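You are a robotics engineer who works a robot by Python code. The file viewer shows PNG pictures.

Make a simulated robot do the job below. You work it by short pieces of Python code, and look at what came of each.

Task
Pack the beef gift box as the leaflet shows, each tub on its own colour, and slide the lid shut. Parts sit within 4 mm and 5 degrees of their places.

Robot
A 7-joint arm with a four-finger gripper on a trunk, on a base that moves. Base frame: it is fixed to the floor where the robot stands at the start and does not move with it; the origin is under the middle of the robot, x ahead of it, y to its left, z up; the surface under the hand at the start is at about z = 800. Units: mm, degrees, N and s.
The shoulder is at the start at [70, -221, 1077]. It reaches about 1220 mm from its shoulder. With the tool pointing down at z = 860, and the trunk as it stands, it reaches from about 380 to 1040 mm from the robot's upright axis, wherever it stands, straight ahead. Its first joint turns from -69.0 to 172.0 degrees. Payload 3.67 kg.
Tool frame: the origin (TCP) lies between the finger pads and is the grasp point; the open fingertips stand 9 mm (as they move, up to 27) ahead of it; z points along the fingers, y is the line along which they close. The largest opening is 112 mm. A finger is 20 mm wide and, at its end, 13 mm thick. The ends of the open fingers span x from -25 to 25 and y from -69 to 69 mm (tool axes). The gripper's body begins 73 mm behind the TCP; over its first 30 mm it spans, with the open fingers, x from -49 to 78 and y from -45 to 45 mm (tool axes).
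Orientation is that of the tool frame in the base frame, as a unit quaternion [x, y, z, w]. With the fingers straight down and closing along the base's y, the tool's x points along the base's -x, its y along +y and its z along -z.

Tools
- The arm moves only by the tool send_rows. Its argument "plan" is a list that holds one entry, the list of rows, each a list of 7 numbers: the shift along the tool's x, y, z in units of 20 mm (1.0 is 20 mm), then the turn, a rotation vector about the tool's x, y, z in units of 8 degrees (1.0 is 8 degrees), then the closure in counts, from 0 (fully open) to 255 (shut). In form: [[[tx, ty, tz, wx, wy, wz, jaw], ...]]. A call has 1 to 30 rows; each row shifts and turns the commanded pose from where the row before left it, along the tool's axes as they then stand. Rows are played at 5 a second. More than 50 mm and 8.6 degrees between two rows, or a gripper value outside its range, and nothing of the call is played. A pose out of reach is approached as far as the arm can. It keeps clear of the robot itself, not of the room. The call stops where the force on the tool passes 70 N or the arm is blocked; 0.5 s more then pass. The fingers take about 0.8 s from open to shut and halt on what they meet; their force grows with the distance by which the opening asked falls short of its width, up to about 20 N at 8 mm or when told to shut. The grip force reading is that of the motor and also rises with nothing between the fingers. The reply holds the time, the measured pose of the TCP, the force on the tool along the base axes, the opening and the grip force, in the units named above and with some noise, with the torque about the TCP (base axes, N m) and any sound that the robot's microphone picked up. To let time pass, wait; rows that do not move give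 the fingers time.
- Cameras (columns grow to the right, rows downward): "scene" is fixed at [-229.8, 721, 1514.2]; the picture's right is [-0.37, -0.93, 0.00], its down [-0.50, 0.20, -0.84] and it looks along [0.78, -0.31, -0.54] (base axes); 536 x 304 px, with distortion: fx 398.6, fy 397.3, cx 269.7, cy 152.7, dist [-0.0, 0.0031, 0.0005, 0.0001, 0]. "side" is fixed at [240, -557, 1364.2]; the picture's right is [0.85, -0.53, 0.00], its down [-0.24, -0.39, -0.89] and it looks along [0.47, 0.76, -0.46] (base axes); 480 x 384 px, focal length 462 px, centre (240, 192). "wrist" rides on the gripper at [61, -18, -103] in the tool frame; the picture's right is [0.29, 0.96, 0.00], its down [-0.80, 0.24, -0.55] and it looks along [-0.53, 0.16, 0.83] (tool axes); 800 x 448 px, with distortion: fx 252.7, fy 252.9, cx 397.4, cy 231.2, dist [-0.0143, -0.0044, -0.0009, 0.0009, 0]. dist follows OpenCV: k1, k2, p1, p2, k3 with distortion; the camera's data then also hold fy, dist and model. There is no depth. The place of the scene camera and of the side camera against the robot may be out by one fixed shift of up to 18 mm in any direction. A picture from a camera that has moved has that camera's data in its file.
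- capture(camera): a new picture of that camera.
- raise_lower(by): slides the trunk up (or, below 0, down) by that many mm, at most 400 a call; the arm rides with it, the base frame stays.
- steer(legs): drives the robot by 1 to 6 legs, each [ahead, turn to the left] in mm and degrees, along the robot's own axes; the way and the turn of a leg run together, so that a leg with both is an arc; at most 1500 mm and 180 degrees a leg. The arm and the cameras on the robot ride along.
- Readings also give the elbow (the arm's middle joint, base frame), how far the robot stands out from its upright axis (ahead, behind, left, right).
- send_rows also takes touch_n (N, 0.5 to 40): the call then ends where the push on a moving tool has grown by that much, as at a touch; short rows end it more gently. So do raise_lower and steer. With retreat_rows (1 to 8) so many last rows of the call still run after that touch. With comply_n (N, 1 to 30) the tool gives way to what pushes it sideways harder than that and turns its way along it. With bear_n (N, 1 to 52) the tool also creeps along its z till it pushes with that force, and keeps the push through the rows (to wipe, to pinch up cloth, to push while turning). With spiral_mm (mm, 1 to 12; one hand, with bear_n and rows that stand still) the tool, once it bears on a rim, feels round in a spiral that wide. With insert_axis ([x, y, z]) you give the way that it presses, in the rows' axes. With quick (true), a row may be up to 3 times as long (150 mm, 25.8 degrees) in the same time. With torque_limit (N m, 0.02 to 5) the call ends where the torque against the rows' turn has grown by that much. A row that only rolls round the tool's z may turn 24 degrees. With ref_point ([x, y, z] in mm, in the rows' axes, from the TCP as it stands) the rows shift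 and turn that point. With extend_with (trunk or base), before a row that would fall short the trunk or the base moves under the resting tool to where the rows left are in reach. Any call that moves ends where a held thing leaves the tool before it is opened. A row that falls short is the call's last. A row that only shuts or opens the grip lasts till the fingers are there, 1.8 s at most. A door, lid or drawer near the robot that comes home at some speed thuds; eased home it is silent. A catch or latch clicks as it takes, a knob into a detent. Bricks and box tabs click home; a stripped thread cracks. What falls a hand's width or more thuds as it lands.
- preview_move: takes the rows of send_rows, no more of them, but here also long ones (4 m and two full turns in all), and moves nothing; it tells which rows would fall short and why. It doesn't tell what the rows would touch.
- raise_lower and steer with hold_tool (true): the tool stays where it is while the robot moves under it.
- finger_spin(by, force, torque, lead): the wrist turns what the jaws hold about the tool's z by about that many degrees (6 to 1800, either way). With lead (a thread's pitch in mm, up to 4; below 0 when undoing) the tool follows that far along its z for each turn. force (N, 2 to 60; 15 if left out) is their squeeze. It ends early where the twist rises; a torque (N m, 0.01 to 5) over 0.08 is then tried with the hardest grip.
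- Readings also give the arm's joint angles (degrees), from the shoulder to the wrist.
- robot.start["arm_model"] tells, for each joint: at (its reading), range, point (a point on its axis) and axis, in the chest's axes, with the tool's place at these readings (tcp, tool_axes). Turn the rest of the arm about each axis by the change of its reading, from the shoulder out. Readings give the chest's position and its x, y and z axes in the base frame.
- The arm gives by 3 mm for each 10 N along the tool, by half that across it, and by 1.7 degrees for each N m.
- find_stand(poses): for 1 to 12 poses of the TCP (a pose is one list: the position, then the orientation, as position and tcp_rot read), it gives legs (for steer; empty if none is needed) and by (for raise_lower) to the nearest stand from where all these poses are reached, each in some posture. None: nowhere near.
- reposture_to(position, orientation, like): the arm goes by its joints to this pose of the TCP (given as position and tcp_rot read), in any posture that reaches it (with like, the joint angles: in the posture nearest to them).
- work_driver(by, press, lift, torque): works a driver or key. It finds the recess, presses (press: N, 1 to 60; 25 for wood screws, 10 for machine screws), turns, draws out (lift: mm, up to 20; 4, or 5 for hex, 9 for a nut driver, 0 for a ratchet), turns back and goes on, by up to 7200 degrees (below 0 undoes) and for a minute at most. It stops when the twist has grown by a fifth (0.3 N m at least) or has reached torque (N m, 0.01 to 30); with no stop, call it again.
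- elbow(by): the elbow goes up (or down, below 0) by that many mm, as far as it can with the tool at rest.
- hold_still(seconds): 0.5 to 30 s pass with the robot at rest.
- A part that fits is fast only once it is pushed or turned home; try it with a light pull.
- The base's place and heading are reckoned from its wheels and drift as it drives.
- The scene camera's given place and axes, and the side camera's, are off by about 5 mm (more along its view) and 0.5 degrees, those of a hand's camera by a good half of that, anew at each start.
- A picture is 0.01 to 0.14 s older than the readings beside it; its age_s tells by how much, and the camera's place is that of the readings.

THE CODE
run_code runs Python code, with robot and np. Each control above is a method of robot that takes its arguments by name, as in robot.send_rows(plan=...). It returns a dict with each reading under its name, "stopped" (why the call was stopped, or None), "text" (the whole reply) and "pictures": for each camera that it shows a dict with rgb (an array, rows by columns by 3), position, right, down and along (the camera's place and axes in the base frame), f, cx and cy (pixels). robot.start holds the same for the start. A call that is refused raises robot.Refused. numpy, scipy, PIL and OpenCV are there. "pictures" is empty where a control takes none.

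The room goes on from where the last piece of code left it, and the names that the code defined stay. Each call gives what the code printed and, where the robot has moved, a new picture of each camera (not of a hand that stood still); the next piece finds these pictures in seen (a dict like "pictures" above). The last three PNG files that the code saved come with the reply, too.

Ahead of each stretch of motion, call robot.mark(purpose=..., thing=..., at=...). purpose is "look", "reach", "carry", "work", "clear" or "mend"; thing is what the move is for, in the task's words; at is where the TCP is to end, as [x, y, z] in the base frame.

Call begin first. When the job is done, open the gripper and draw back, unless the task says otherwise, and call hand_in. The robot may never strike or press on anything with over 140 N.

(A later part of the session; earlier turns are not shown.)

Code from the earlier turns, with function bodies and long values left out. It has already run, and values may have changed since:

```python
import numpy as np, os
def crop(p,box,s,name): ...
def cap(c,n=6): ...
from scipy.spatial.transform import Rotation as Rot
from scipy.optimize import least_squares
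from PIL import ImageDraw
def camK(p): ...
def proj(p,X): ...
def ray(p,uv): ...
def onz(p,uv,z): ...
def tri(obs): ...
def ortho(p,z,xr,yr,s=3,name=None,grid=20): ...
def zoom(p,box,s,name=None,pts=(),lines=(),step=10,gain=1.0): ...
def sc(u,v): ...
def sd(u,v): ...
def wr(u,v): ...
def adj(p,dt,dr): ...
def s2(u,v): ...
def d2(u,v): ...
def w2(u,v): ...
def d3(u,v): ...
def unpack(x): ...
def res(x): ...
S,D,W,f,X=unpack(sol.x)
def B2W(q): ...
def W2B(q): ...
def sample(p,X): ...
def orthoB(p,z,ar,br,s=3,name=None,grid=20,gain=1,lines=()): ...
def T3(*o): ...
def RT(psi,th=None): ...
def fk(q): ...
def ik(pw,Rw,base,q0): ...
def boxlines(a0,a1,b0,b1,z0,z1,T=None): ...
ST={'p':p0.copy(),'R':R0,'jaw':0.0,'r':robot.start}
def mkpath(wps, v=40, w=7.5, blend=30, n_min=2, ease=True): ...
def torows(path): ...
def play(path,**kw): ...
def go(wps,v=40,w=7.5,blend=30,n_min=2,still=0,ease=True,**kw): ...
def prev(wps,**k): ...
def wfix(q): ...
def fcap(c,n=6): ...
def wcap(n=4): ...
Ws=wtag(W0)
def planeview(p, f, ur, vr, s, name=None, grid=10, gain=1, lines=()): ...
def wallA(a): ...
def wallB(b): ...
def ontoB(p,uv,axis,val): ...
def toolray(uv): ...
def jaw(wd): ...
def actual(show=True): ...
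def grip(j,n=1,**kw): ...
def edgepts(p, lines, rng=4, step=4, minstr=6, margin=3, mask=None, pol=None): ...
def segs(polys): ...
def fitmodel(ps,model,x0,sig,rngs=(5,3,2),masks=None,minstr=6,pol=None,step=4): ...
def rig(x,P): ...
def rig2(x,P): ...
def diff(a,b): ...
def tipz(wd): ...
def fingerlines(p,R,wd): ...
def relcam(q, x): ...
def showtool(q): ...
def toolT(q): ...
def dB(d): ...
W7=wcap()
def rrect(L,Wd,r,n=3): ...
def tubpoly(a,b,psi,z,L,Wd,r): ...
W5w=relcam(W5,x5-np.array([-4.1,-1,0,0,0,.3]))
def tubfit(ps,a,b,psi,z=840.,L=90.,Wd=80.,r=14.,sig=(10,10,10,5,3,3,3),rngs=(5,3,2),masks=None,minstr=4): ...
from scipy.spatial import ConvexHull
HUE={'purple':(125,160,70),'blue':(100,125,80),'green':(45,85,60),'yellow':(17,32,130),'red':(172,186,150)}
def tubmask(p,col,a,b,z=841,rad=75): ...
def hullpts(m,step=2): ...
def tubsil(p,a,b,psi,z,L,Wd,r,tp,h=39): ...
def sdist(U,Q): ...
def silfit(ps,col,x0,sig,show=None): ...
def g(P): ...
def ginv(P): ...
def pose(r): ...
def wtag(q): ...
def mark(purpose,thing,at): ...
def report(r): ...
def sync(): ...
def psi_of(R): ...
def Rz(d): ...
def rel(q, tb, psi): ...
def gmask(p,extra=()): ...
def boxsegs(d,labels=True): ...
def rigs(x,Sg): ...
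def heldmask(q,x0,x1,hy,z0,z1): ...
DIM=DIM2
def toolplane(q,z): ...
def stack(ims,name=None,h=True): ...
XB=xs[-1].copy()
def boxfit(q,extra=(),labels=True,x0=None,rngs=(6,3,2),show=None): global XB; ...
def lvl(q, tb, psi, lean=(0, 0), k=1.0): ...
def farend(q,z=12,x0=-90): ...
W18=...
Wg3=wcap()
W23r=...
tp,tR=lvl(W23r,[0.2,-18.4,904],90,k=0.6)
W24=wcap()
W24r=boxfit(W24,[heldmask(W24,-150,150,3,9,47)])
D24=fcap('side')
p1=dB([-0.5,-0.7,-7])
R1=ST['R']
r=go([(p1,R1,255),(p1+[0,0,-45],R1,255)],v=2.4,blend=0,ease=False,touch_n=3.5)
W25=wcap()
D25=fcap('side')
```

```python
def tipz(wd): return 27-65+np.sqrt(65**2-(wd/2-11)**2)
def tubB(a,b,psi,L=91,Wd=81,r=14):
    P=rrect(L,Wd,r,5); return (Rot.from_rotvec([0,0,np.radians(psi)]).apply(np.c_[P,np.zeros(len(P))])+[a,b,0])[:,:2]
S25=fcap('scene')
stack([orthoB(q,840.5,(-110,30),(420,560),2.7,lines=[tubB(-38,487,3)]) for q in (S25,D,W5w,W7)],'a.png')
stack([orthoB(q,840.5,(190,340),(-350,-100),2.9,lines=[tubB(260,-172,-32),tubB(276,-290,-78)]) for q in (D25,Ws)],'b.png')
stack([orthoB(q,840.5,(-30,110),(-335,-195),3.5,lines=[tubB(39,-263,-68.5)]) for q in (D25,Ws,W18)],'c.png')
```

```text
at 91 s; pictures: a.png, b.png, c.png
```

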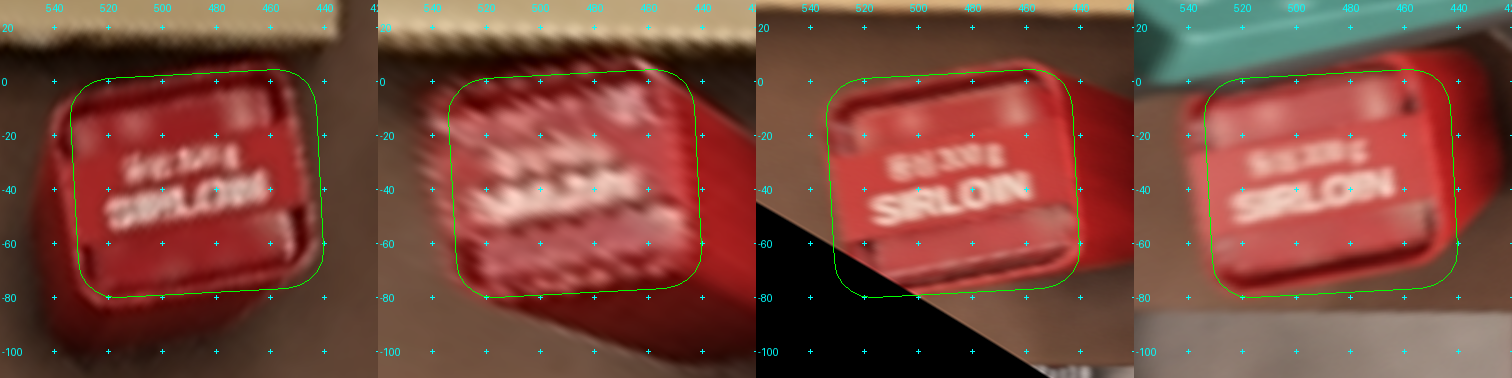

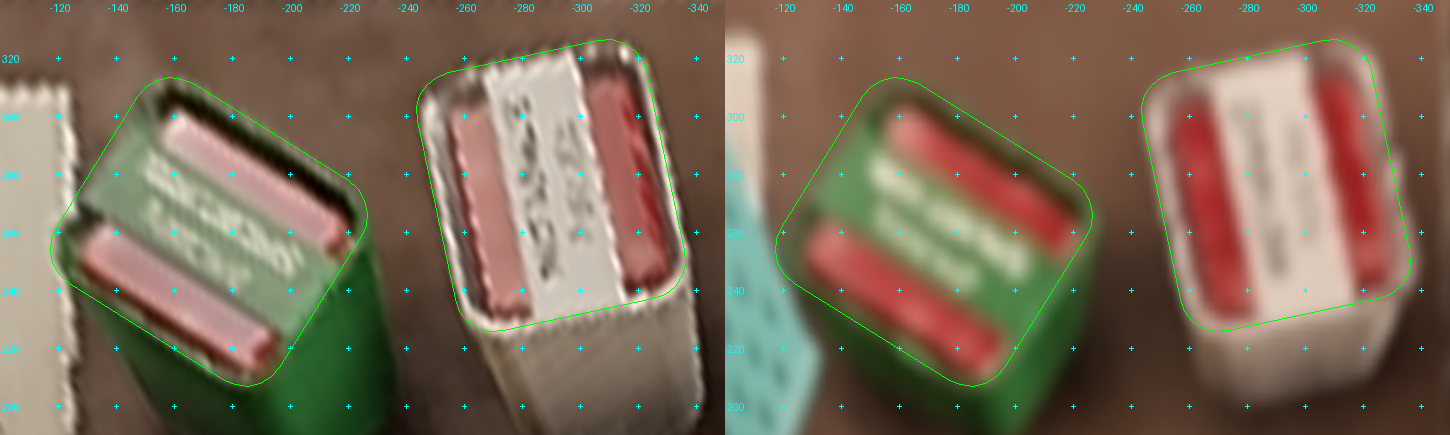

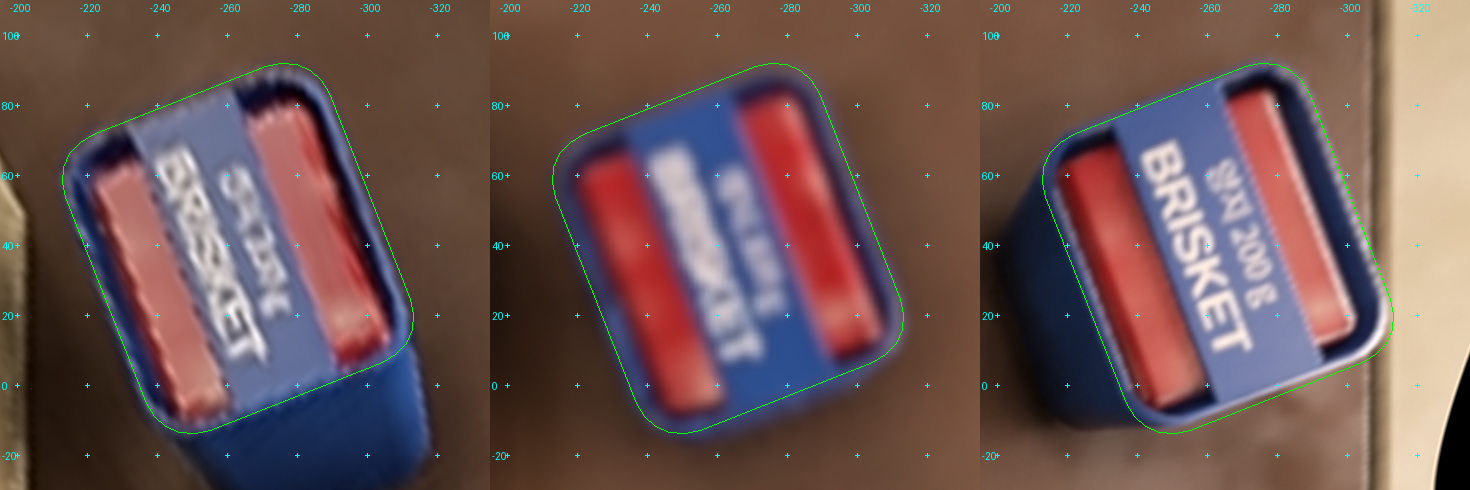

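```python
mark('clear','long divider',dB([0,0,70]))
r=grip(jaw(24))
sync()
tgt=B2W([-35,494,910])
path=mkpath([(dB([0,0,75]),ST['R'],jaw(24)),(B2W([-25,440,935]),RT(16),0),(tgt,RT(10.5),0)],v=42,w=7.5,blend=25)
pv=robot.preview_move(plan=[torows(path)])['text']; print(len(path),pv)
if 'every row' in pv:
    mark('reach','red tub',tgt)
    r=play(path); actual()
    W26=wcap(); S26=fcap('scene'); D26=fcap('side')
    orthoB(W26,840.5,(-100,30),(420,570),6,'a.png',grid=10,lines=[tubB(-35,494,10.5)])
    zoom(D26,(110,180,330,330),6,'c.png')
```

```text
t 91.1 B [ -0.5  -17.66 852.9 ] err [ 0.3  -0.33 -0.4 ] rot [0. 0. 0.] F [-0.55 -0.33  0.6 ] T [ 0.03 -0.06  0.02] w 23.8 ff 0.0 stop None meanF [-0.    0.31  0.17]
    joint angles: [159.4, 16.8, -28.6, 139.3, -16.5, -15.4, -69.7]
16 every row is in reach
t 95.6 B [-37.68 490.91 908.  ] err [-2.68 -3.09 -2.  ] rot [ 0.13  0.22 -0.02] F [ 0.9  -0.45 -0.1 ] T [-0.01 -0.03  0.  ] w 112.1 ff 0.0 stop None meanF 
    joint angles: [146.5, -13.7, 11.4, 105.5, 8.3, -39.2, 37.6]
ACT B [-37.05 491.21 908.36] psi 10.50 z lean(a,b) deg [-0.25  0.19] vs cmd [-2.05 -2.79 -1.64] [ 0.19  0.25 -0.  ]
at 96 s; pictures: scene, wrist, side, a.png, c.png
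```

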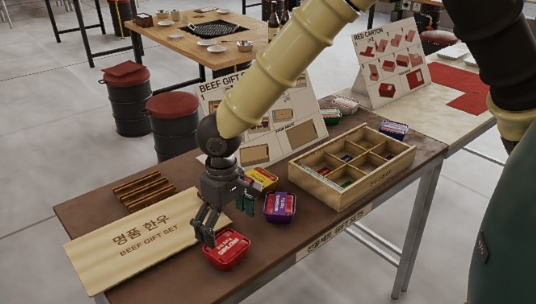

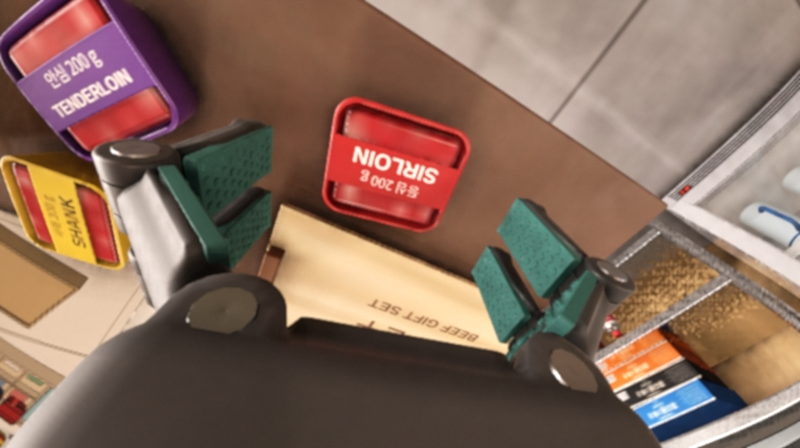

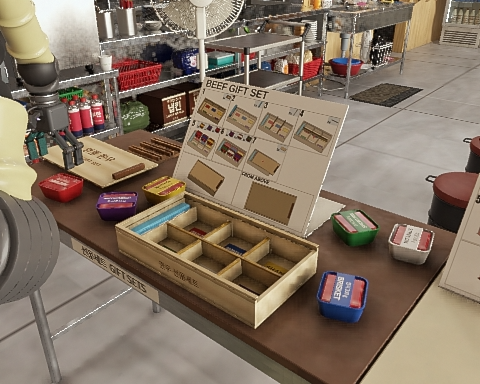

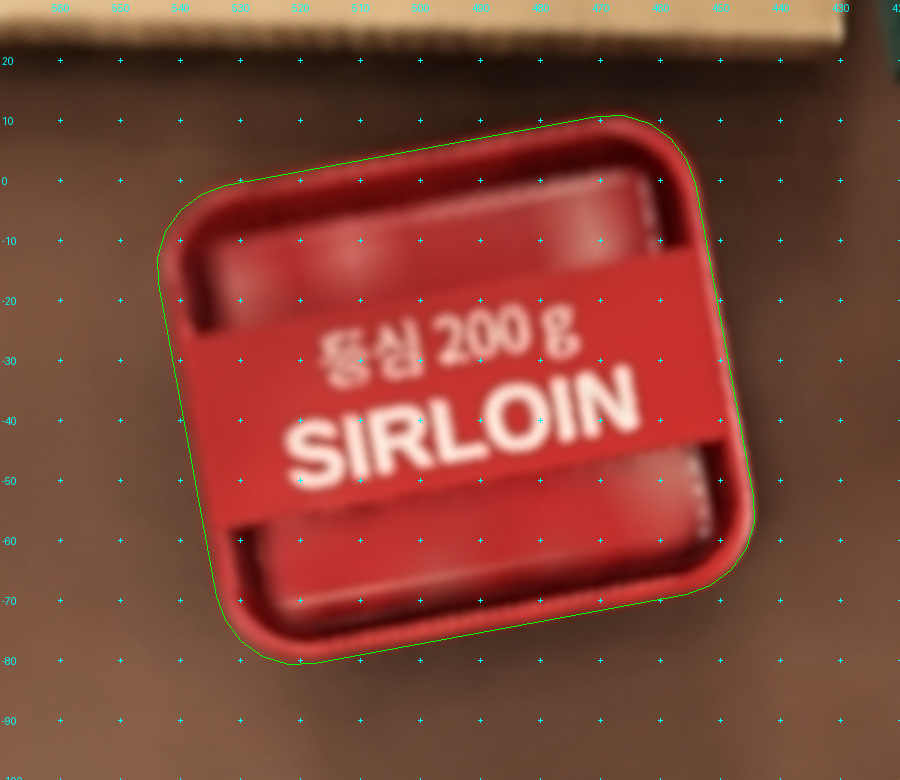

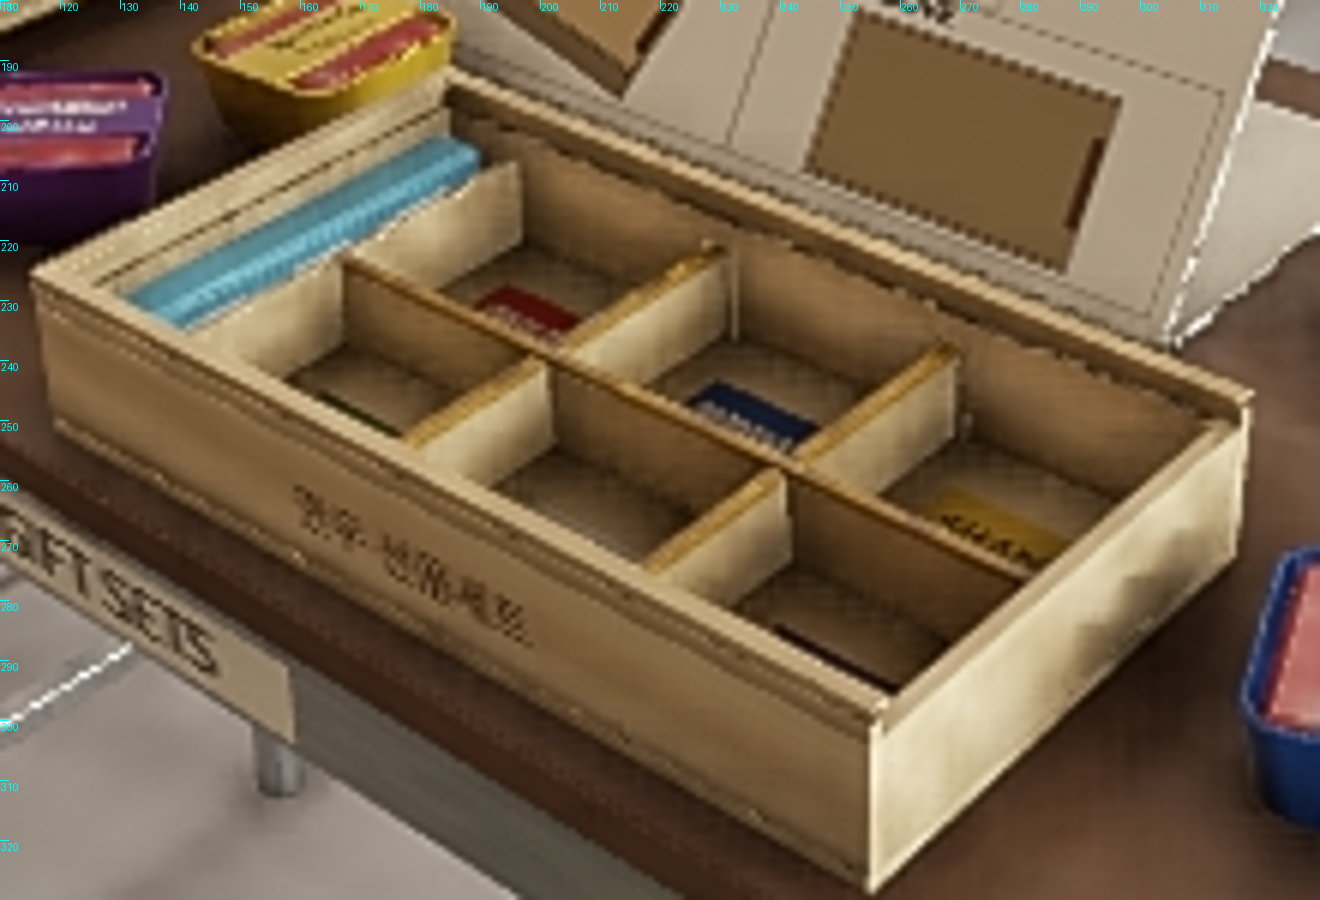

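```python
HUE['red']=(172,184,140)
xr=silfit([W26],'red',[-35,494,10.5,840.5,90,80,14,9],[10,10,10,.01,3,3,3,.01],'a.png')
tp,tR=rel(W26,[xr[0],xr[1],850.6],xr[2])
mark('reach','red tub',tp)
r=go([(tp+[0,0,25],tR,jaw(106)),(tp,tR,jaw(106))],v=12,blend=8,touch_n=5); actual()
W27=wcap()
xr2=silfit([W27],'red',list(xr[:4])+list(xr[4:]),[10,10,10,5,.01,.01,.01,.01],'b.png')
```

```text
red [-34.46 493.57  10.14 840.5   91.79  82.13  15.9    9.  ] n 212 med 0.19 inl 0.91
t 98.5 B [-33.65 494.52 851.2 ] err [-1.24 -1.83 -1.04] rot [0.15 0.33 0.35] F [-0.03  0.76 -0.5 ] T [0.03 0.01 0.06] w 105.9 ff 0.1 stop None meanF 
    joint angles: [141.4, -14.4, 10.6, 104.9, 8.4, -34.8, 37.4]
ACT B [-32.3  494.62 853.14] psi 10.57 z lean(a,b) deg [-0.36  0.19] vs cmd [ 0.11 -1.73  0.89] [0.19 0.36 0.43]
red [-33.74 494.02  10.29 840.04  91.79  82.13  15.9    9.  ] n 289 med 0.3 inl 0.9
at 98 s; pictures: scene, wrist, side, a.png, b.png
```

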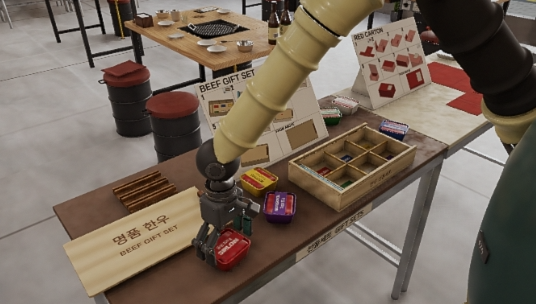

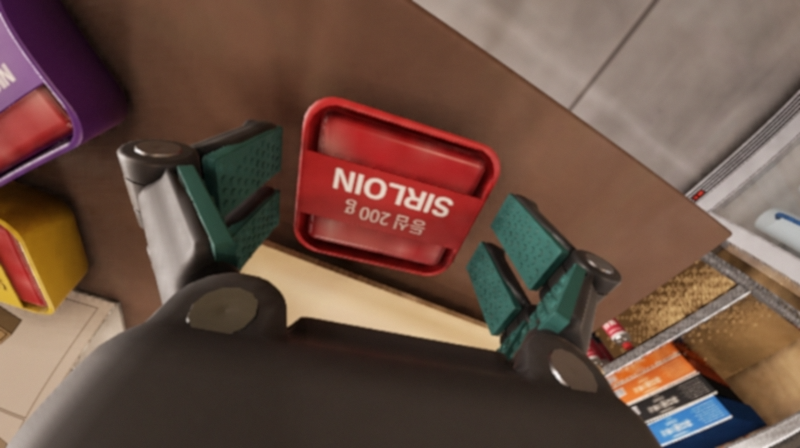

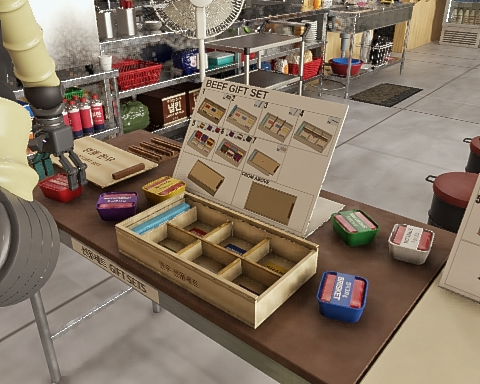

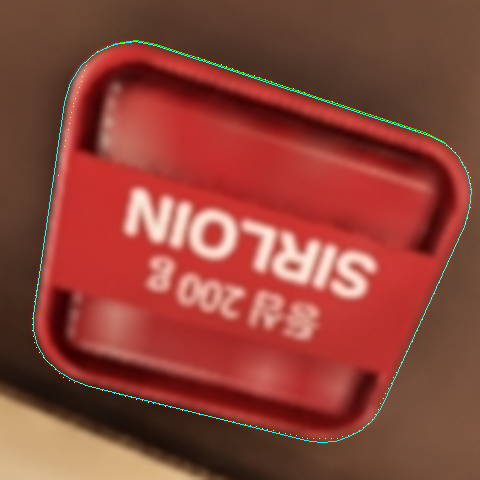

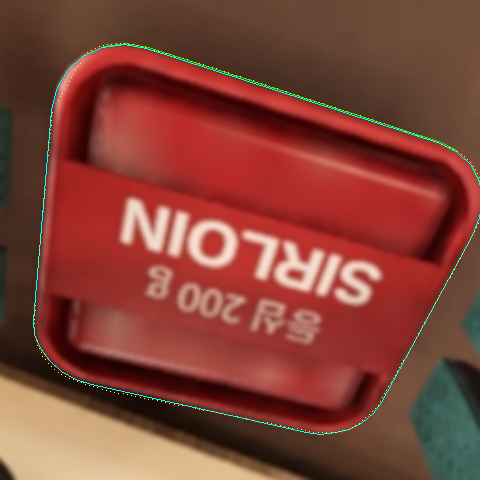

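```python
JT=jaw(76)
p1=dB([-1.2,-0.5,-2.8])
r=play([(p1,ST['R'],jaw(104)),(p1,ST['R'],jaw(92)),(p1,ST['R'],JT)]+[(p1,ST['R'],JT)])
Wg4=wcap(); actual()
def intool(q,col,x0=None,show=None):
    c=W2B(q['tp']); x=silfit([q],col,[c[0],c[1],psi_of(q['tR']),c[2]-10,90.8,80.8,15.5,9],[10,10,10,5,.01,.01,.01,.01],show)
    t=q['tR'].inv().apply(B2W([x[0],x[1],x[3]])-q['tp']); print('in tool',t,'dpsi %.2f'%(x[2]-psi_of(q['tR']))); return x,t
intool(Wg4,'red')
if r['width']>84 and r['finger_force']>8:
    tgt=B2W([45,85,922])
    mark('carry','red tub',tgt)
    r=go([(dB([0,0,85]),ST['R'],JT),(B2W([38,125,935]),RT(1),JT),(tgt,RT(0.4),JT)],v=34,w=7,blend=25,still=2); actual()
    W28=wcap(); D28=fcap('side')
    W28r=boxfit(W28,[heldmask(W28,-42,42,47,8,50)],labels=False,show='b.png')
    intool(W28r,'red',show='a.png')
```

```text
t 99.7 B [-34.75 494.72 848.3 ] err [-1.14 -1.13 -1.14] rot [ 0.25  0.21 -0.13] F [-0.63  0.02  0.2 ] T [ 0.03  0.03 -0.02] w 89.7 ff 19.8 stop None meanF [-0.1  -0.28  0.71]
    joint angles: [141.3, -14.6, 10.6, 105.0, 8.7, -34.5, 37.8]
ACT B [-33.52 494.56 850.3 ] psi 10.04 z lean(a,b) deg [-0.32  0.24] vs cmd [ 0.09 -1.29  0.86] [ 0.23  0.32 -0.1 ]
red [-33.92 494.44  10.03 841.25  90.8   80.8   15.5    9.  ] n 229 med 0.45 inl 0.84
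in tool [ 0.37 -0.1   9.05] dpsi -0.00
t 104.4 B [ 42.8   82.93 923.4 ] err [-2.2  -2.07  1.4 ] rot [0.25 0.07 0.3 ] F [ 0.5  -0.94 -1.5 ] T [ 0.01 -0.    0.02] w 89.7 ff 19.8 stop None meanF [ 0.02  0.24 -2.18]
    joint angles: [161.0, 9.7, -18.8, 130.7, -4.9, -28.3, 20.3]
ACT B [ 44.17  82.6  923.54] psi 0.57 z lean(a,b) deg [-0.05  0.28] vs cmd [-0.83 -2.4   1.54] [0.28 0.05 0.17]
fit n 236 med 0.19 inl 0.87
box [ 0.32  6.73 -4.18 -1.86 -1.46 -0.65]
tool in box frame [ 45.51  73.18 928.99] psi 1.19 lean [-1.52  2.13]
red [ 46.32  75.2    0.74 915.44  93.04  80.8   15.5    9.  ] n 255 med 0.24 inl 0.85
in tool [-1.21  1.49 13.6 ] dpsi -0.45
at 104 s; pictures: scene, wrist, side, b.png, a.png
```

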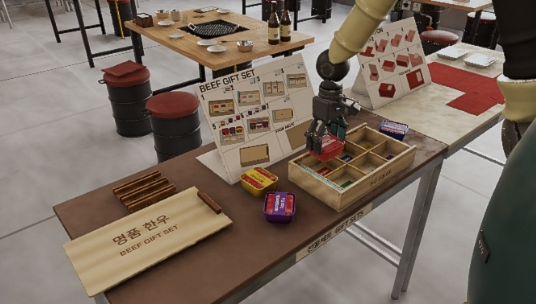

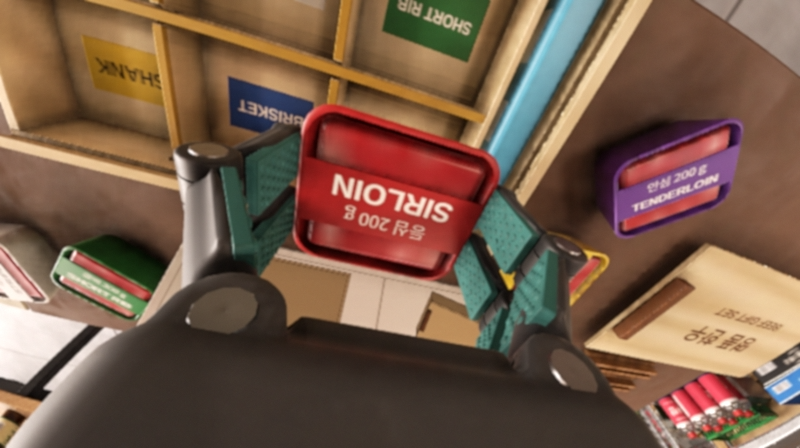

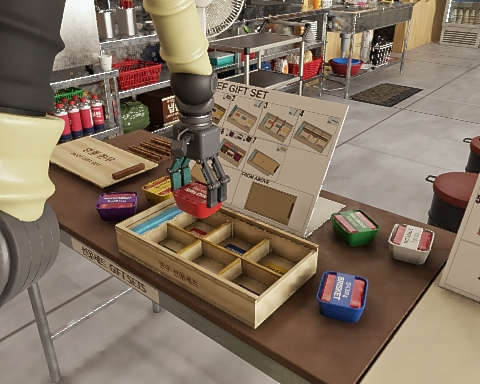

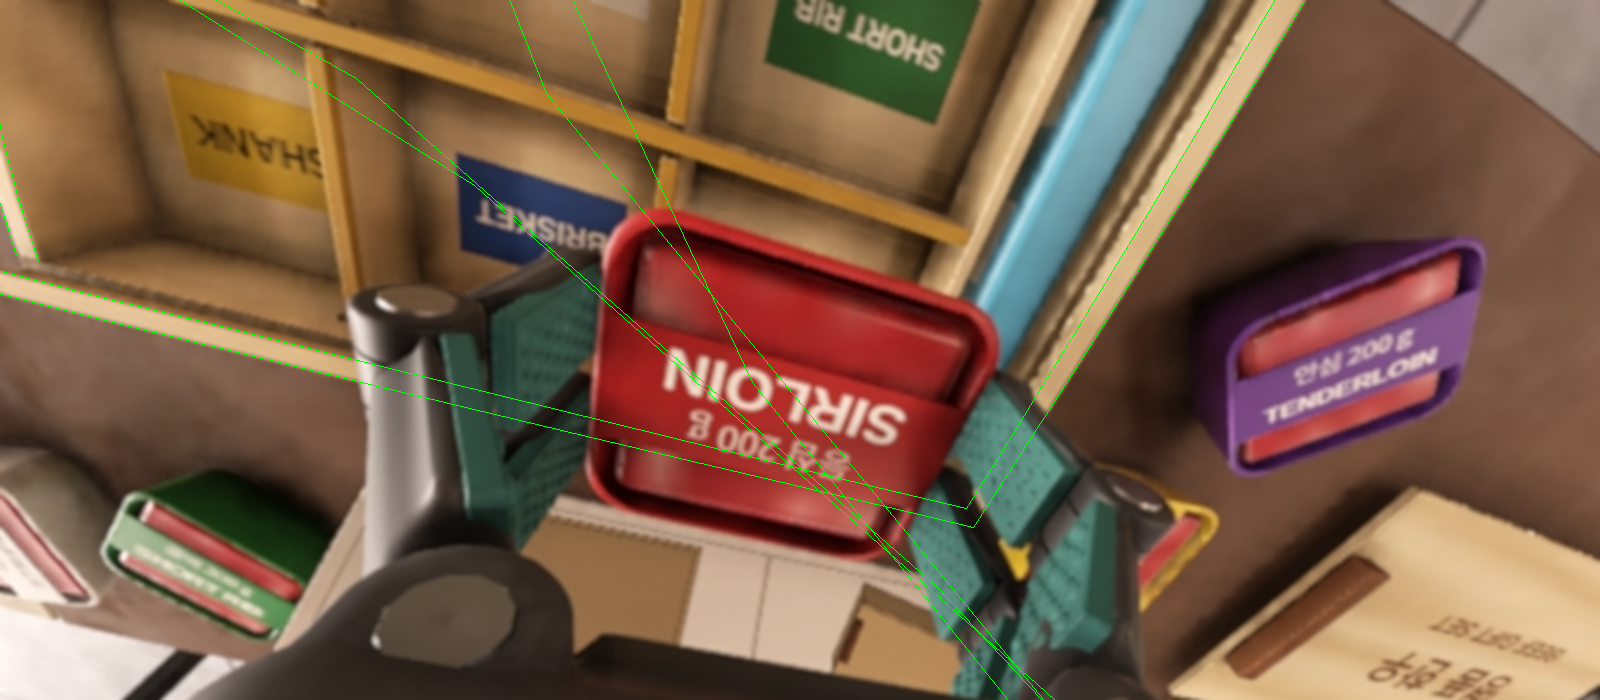

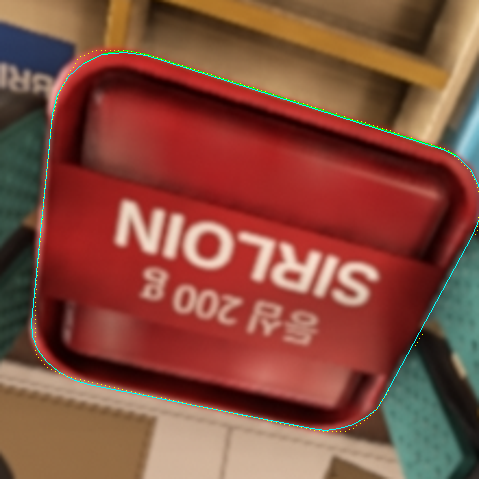

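```python
def irls(fdata,x0,sig,xs=None,c=0.5,it=5,s0=0.3,wd=1.0):
    x0=np.array(x0,float); sig=np.array(sig,float); x=x0.copy() if xs is None else np.array(xs,float)
    for k in range(it):
        r=fdata(x); cc=c*(3 if k==0 else 1.5 if k==1 else 1); w_=wd/np.sqrt(1+(r/cc)**2)
        x=least_squares(lambda x:np.r_[(x-x0)/sig*s0,w_*fdata(x)],x,x_scale=np.minimum(sig,1),max_nfev=8).x
    return x,fdata(x)
SOLIDS=[(-97.9,-89.7,-177.8,177.8,802,865.3),(89.7,97.9,-177.8,177.8,802,865.3),(-90,90,169.8,177.8,802,865.3),(-90,90,-177.8,-169.8,802,852.8),(-90,90,132.7,137.7,802,842),
        (-89,89,30.3,35.8,807,843.5),(-89,89,-72.7,-67.2,807,843.5),(-2.7,2.7,-169,132,807,843.5),(-83,84,142,166,807,846)]
def hidden(cam,P,solids,pad=0.0):
    d=P-cam; out=np.zeros(len(P),bool)
    for s in solids:
        lo_=np.array(s[0::2])-pad; hi_=np.array(s[1::2])+pad
        with np.errstate(divide='ignore',invalid='ignore'):
            t1=(lo_-cam)/d; t2=(hi_-cam)/d
        tn=np.minimum(t1,t2).max(1); tf=np.maximum(t1,t2).min(1)
        out|=(tn<tf)&(tn<1-3/np.linalg.norm(d,axis=1))
    return out
def boxsegs2(camB):
    Sg=list(boxsegs(DIM))
    return np.array(Sg)
def boxfit(q,extra=(),x0=None,rngs=(6,3,2),show=None,sig=(3,3,1.5,.25,.25,.5)):
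    global XB
    m=gmask(q,extra); xp_=np.r_[XB[:2],0,0,0,XB[5]] if x0 is None else np.array(x0,float); x=xp_.copy()
    Sg=boxsegs(DIM)
    for rng in rngs:
        E=edgepts(q,rigs(x,Sg),rng,step=4,minstr=4,mask=m); i,fr,uv,n=[np.array([e[j] for e in E]) for j in range(4)]
        P=Sg[i,0]+fr[:,None]*(Sg[i,1]-Sg[i,0]); cam=W2B(relcam(q,x)['position'])
        lab=i<24; ok=np.where(lab,~hidden(cam,P,SOLIDS,3),~hidden(cam,P+[0,0,.3],SOLIDS,-.2)); P,uv,n=P[ok],uv[ok],n[ok]
        x,rr=irls(lambda x:((proj(q,rig(x,P))-uv)*n).sum(1),xp_,sig,xs=x,wd=0.5)
    XB=x.copy(); print('box',x,'n',len(rr),'med',np.median(abs(rr)).round(2)); qr=relcam(q,x); showtool(qr)
    if show:
        im=zoom(qr,(0,0,800,350),2,step=0); d=ImageDraw.Draw(im)
        for u in proj(q,rig(x,P))*2: d.ellipse([u[0]-1,u[1]-1,u[0]+1,u[1]+1],fill=(0,255,0))
        im.save(show)
    return qr
def silfit(ps,col,x0,sig,show=None):
    Qs=[hullpts(tubmask(p,col,x0[0],x0[1],x0[3])) for p in ps]
    x,rr=irls(lambda x:np.concatenate([sdist(tubsil(p,*x),Q)-0.6 for p,Q in zip(ps,Qs)]),x0,sig,c=.7,it=6)
    print(col,x,'n',len(rr),'med',np.median(abs(rr)).round(2),'inl',(abs(rr)<1).mean().round(2))
    if show:
        p,Q=ps[0],Qs[0]; U=tubsil(p,*x); c=(U.max(0)+U.min(0))/2; hw=int(np.ptp(U,axis=0).max()/2+12); box=(int(c[0])-hw,int(c[1])-hw,int(c[0])+hw,int(c[1])+hw); sc_=640/(2*hw)
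        im=zoom(p,box,sc_,step=0); d=ImageDraw.Draw(im); Hh=U[ConvexHull(U).vertices]; Hh=np.r_[Hh,Hh[:1]]
        d.line([tuple(q) for q in (Hh-box[:2])*sc_],fill=(0,255,0))
        for q in (Q-box[:2])*sc_: d.point(tuple(q),fill=(255,255,0))
        im.save(show)
    return x
TUB=[90.6,80.8,15.2,9]; FX=[10,10,10,5,.01,.01,.01,.01]
def intool(q,col,show=None):
    c=W2B(q['tp']); x=silfit([q],col,[c[0],c[1],psi_of(q['tR']),c[2]-10]+TUB,FX,show)
    t=q['tR'].inv().apply(B2W([x[0],x[1],x[3]])-q['tp']); print('in tool',t,'dpsi %.2f'%(x[2]-psi_of(q['tR']))); return x,t
XB=np.array([-0.5,0.8,0,0,0,0.35])
W28r=boxfit(W28,[heldmask(W28,-42,42,47,8,50)],show='b.png')
intool(Wg4,'red'); intool(W28r,'red',show='a.png')
stack([planeview(q,toolplane(q,9.5),(-50,50),(-60,60),6,grid=10) for q in (Wg4,W28)],'c.png')
```

```text
box [-1.54  0.99 -0.2  -0.04  0.13  0.51] n 376 med 0.11
tool in box frame [ 46.21  81.14 923.89] psi 0.07 lean [0.08 0.32]
red [-33.56 494.84   9.86 840.2   90.59  80.81  15.2    9.  ] n 229 med 0.49 inl 0.79
in tool [-0.05  0.23 10.1 ] dpsi -0.17
red [ 47.3   81.82  -0.   911.27  90.61  80.79  15.19   9.  ] n 255 med 0.32 inl 0.87
in tool [-1.08  0.61 12.63] dpsi -0.07
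at 104 s; pictures: b.png, a.png, c.png
```

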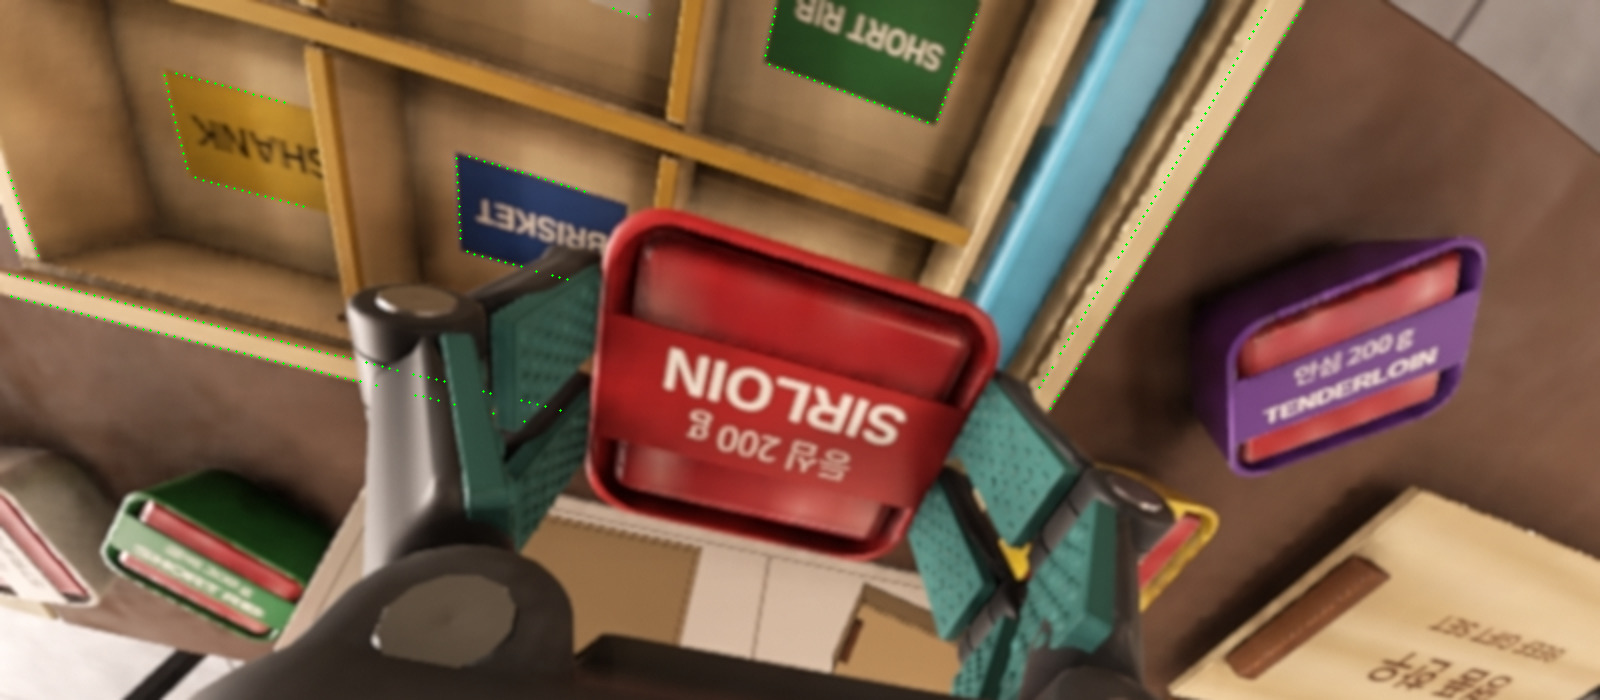

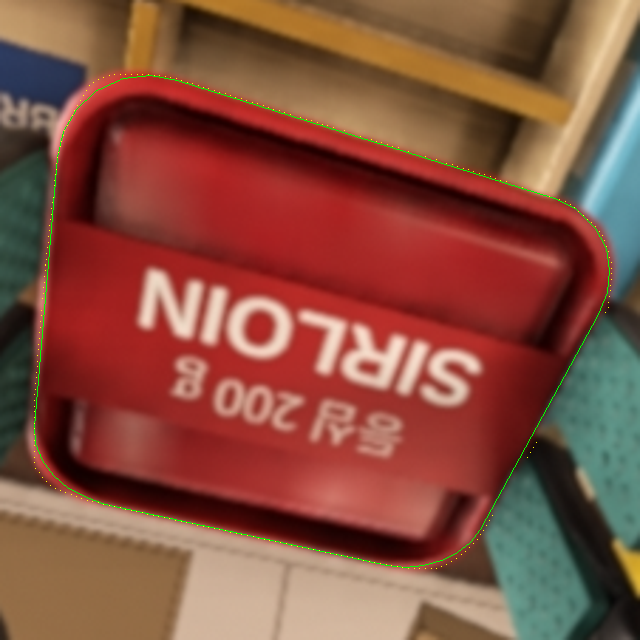

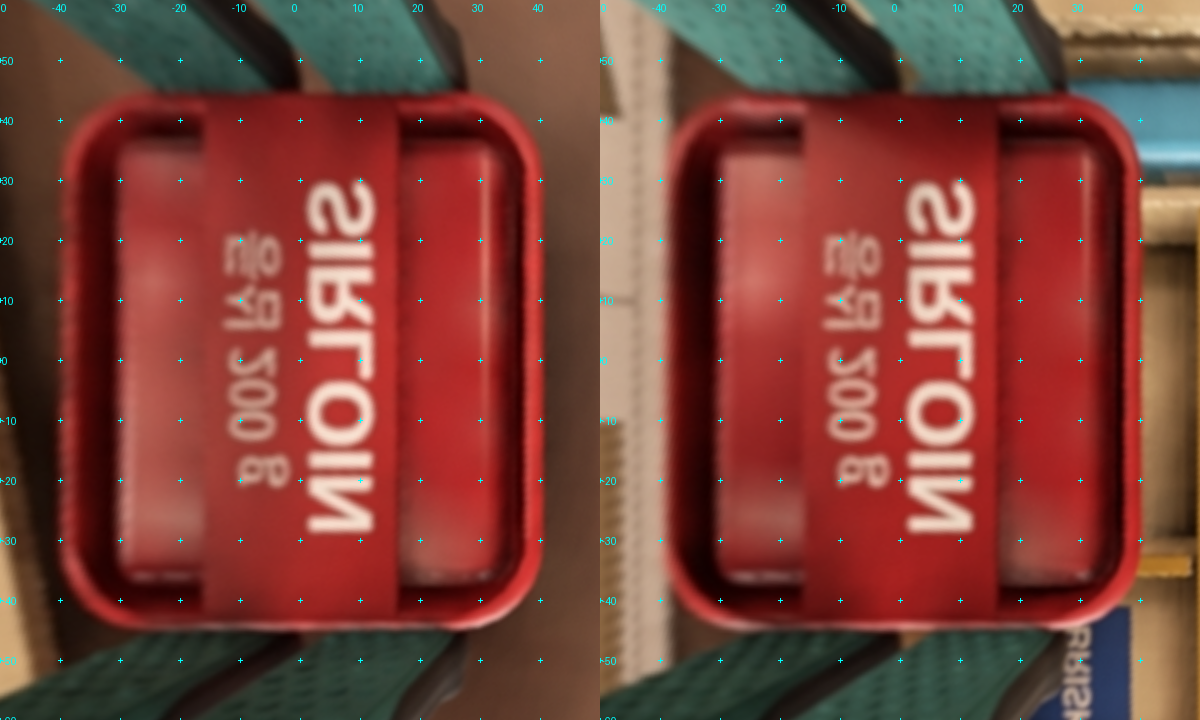

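```python
TUB=[90.0,80.0,15,9]
tp,tR=lvl(W28r,[46.3,84.2,862.6],0,k=0.5)
mark('carry','red tub',tp)
r=go([(tp+[0,0,52],tR,JT),(tp,tR,JT)],v=8,blend=4,touch_n=3.5); actual()
W29=wcap(); W29r=boxfit(W29,[heldmask(W29,-42,42,47,8,50)],show='b.png')
D29=fcap('side'); zoom(D29,(140,170,270,270),8,'c.png')
```

```text
t 107.4 B [ 43.83  87.67 861.9 ] err [-1.23 -0.39  1.19] rot [0.41 0.03 0.36] F [ 0.32 -0.01 -2.  ] T [-0.03  0.01  0.  ] w 89.7 ff 19.8 stop None meanF 
    joint angles: [153.9, 11.2, -17.6, 131.1, -4.6, -20.7, 20.4]
ACT B [ 44.74  88.51 861.47] psi 0.53 z lean(a,b) deg [-0.03  0.31] vs cmd [-0.33  0.45  0.77] [ 0.48 -0.01  0.19]
box [-0.71  2.25 -1.09 -0.03 -0.06  0.4 ] n 463 med 0.11
tool in box frame [ 46.09  85.93 862.55] psi 0.12 lean [-0.08  0.34]
at 107 s; pictures: scene, wrist, side, b.png, c.png
```

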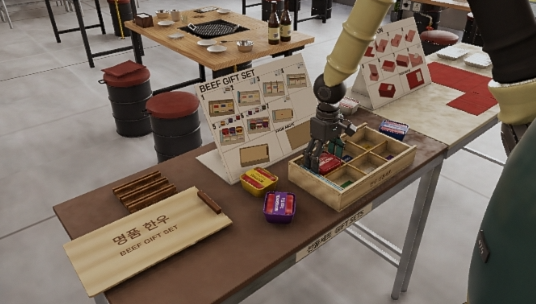

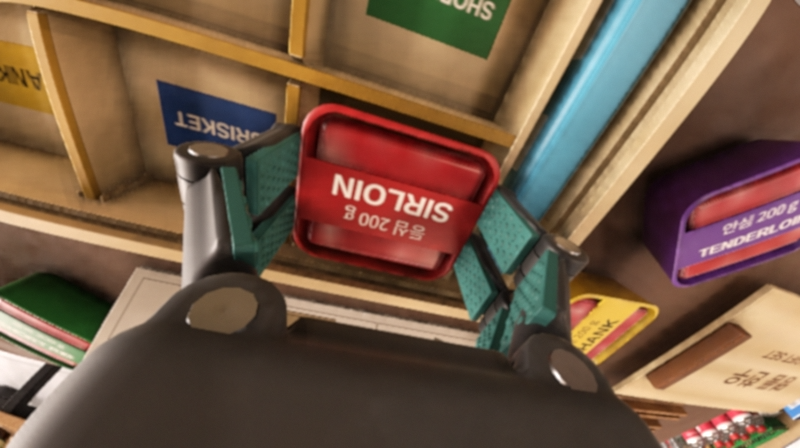

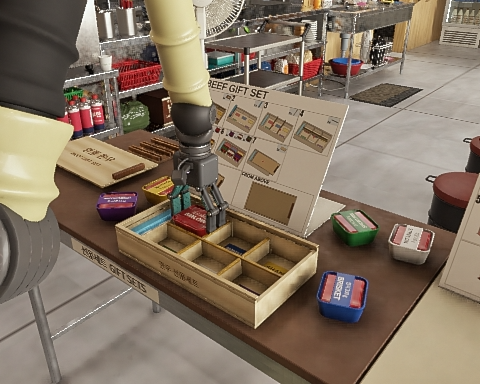

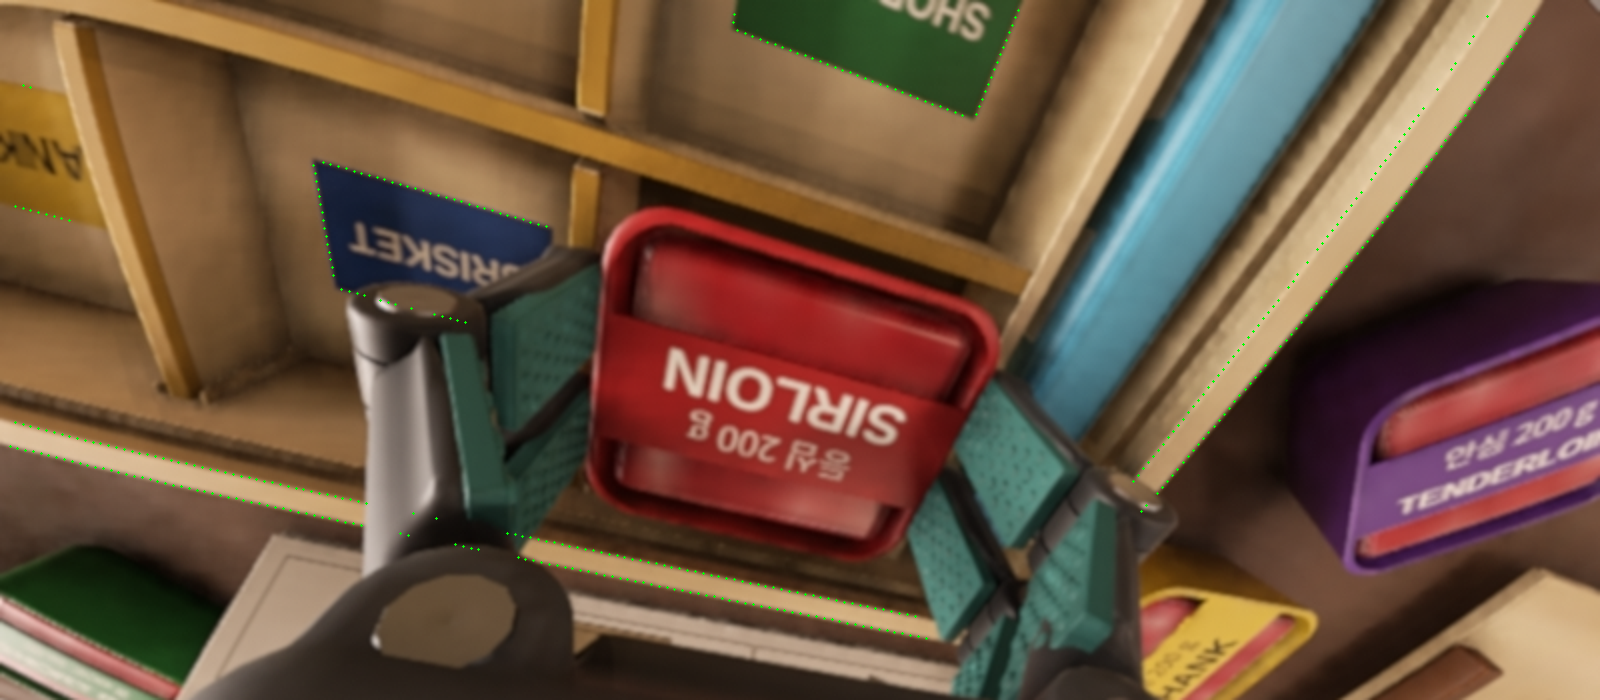

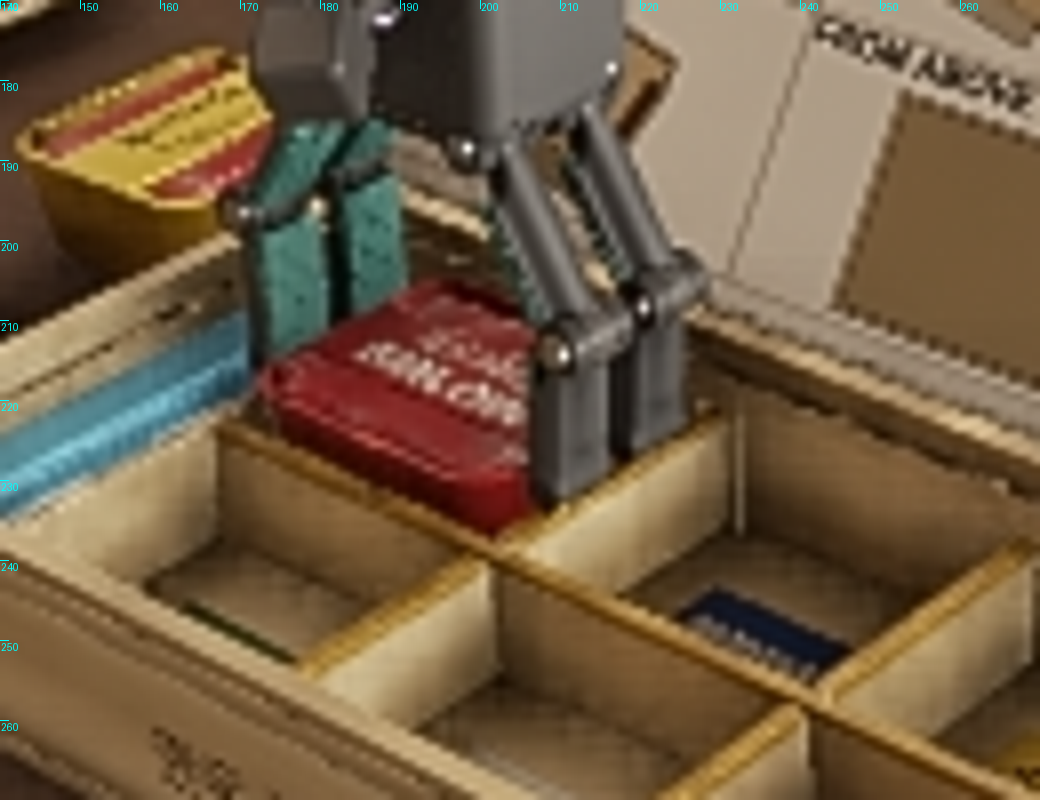

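```python
p1=dB([0.2,-1.5,-0.3])
r=play([(p1,ST['R'],JT),(p1,ST['R'],JT)])
mark('clear','red tub',p1+[0,0,60])
r=grip(jaw(99))
W30=wcap(); W30r=boxfit(W30,[heldmask(W30,-42,42,47,8,50)])
c=silfit([W30r],'red',[46,84,0,846]+TUB,FX,'a.png')
SOLIDS.append((6,86,39,129,807,846))
tgt=B2W([41,-262,910])
path=mkpath([(dB([0,0,60]),ST['R'],jaw(101)),(B2W([43,-215,928]),RT(-62),0),(tgt,RT(-68.5),0)],v=42,w=7.5,blend=22)
pv=robot.preview_move(plan=[torows(path)])['text']; print(len(path),pv)
if 'every row' in pv:
    mark('reach','blue tub',tgt)
    r=play(path); actual()
    W31=wcap(); D31=fcap('side')
    xb=silfit([W31],'blue',[41,-262,-68.5,840.5]+TUB,[10,10,10,2,.01,.01,.01,.01],'b.png')
```

```text
t 107.9 B [ 43.98  86.65 861.8 ] err [-1.28  0.09  1.39] rot [0.29 0.05 0.25] F [-0.78  1.04 -0.1 ] T [-0.1  -0.02 -0.01] w 89.7 ff 19.9 stop None meanF 
    joint angles: [153.8, 11.2, -17.8, 131.1, -4.6, -20.7, 20.4]
t 108.5 B [ 43.71  86.22 860.7 ] err [-1.55 -0.34  0.29] rot [0.18 0.07 0.25] F [0.53 0.55 0.9 ] T [-0.04 -0.01  0.01] w 98.2 ff 0.0 stop None meanF [-0.21  0.29  0.06]
    joint angles: [153.8, 11.2, -17.8, 131.1, -4.6, -20.7, 20.4]
box [-0.99  1.63  0.01 -0.11  0.24  0.48] n 482 med 0.14
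tool in box frame [ 46.4   84.24 862.04] psi 0.09 lean [0.12 0.19]
red [ 45.87  84.48   0.04 846.49  90.01  79.99  15.     9.  ] n 271 med 0.2 inl 0.96
13 every row is in reach
t 111.6 B [  39.54 -267.04  907.5 ] err [-1.46 -5.04 -2.5 ] rot [0.16 0.33 0.08] F [ 0.5  -0.08 -0.3 ] T [0.02 0.02 0.03] w 111.2 ff 0.0 stop None meanF 
    joint angles: [162.7, 18.9, -61.9, 127.5, 14.0, -29.2, 30.3]
ACT B [  40.6  -266.23  907.92] psi -68.61 z lean(a,b) deg [-0.27  0.22] vs cmd [-0.4  -4.23 -2.08] [ 0.22  0.27 -0.11]
blue [  39.85 -262.15  -69.17  837.34   90.01   79.98   15.      9.  ] n 232 med 0.35 inl 0.84
at 112 s; pictures: scene, wrist, side, a.png, b.png
```

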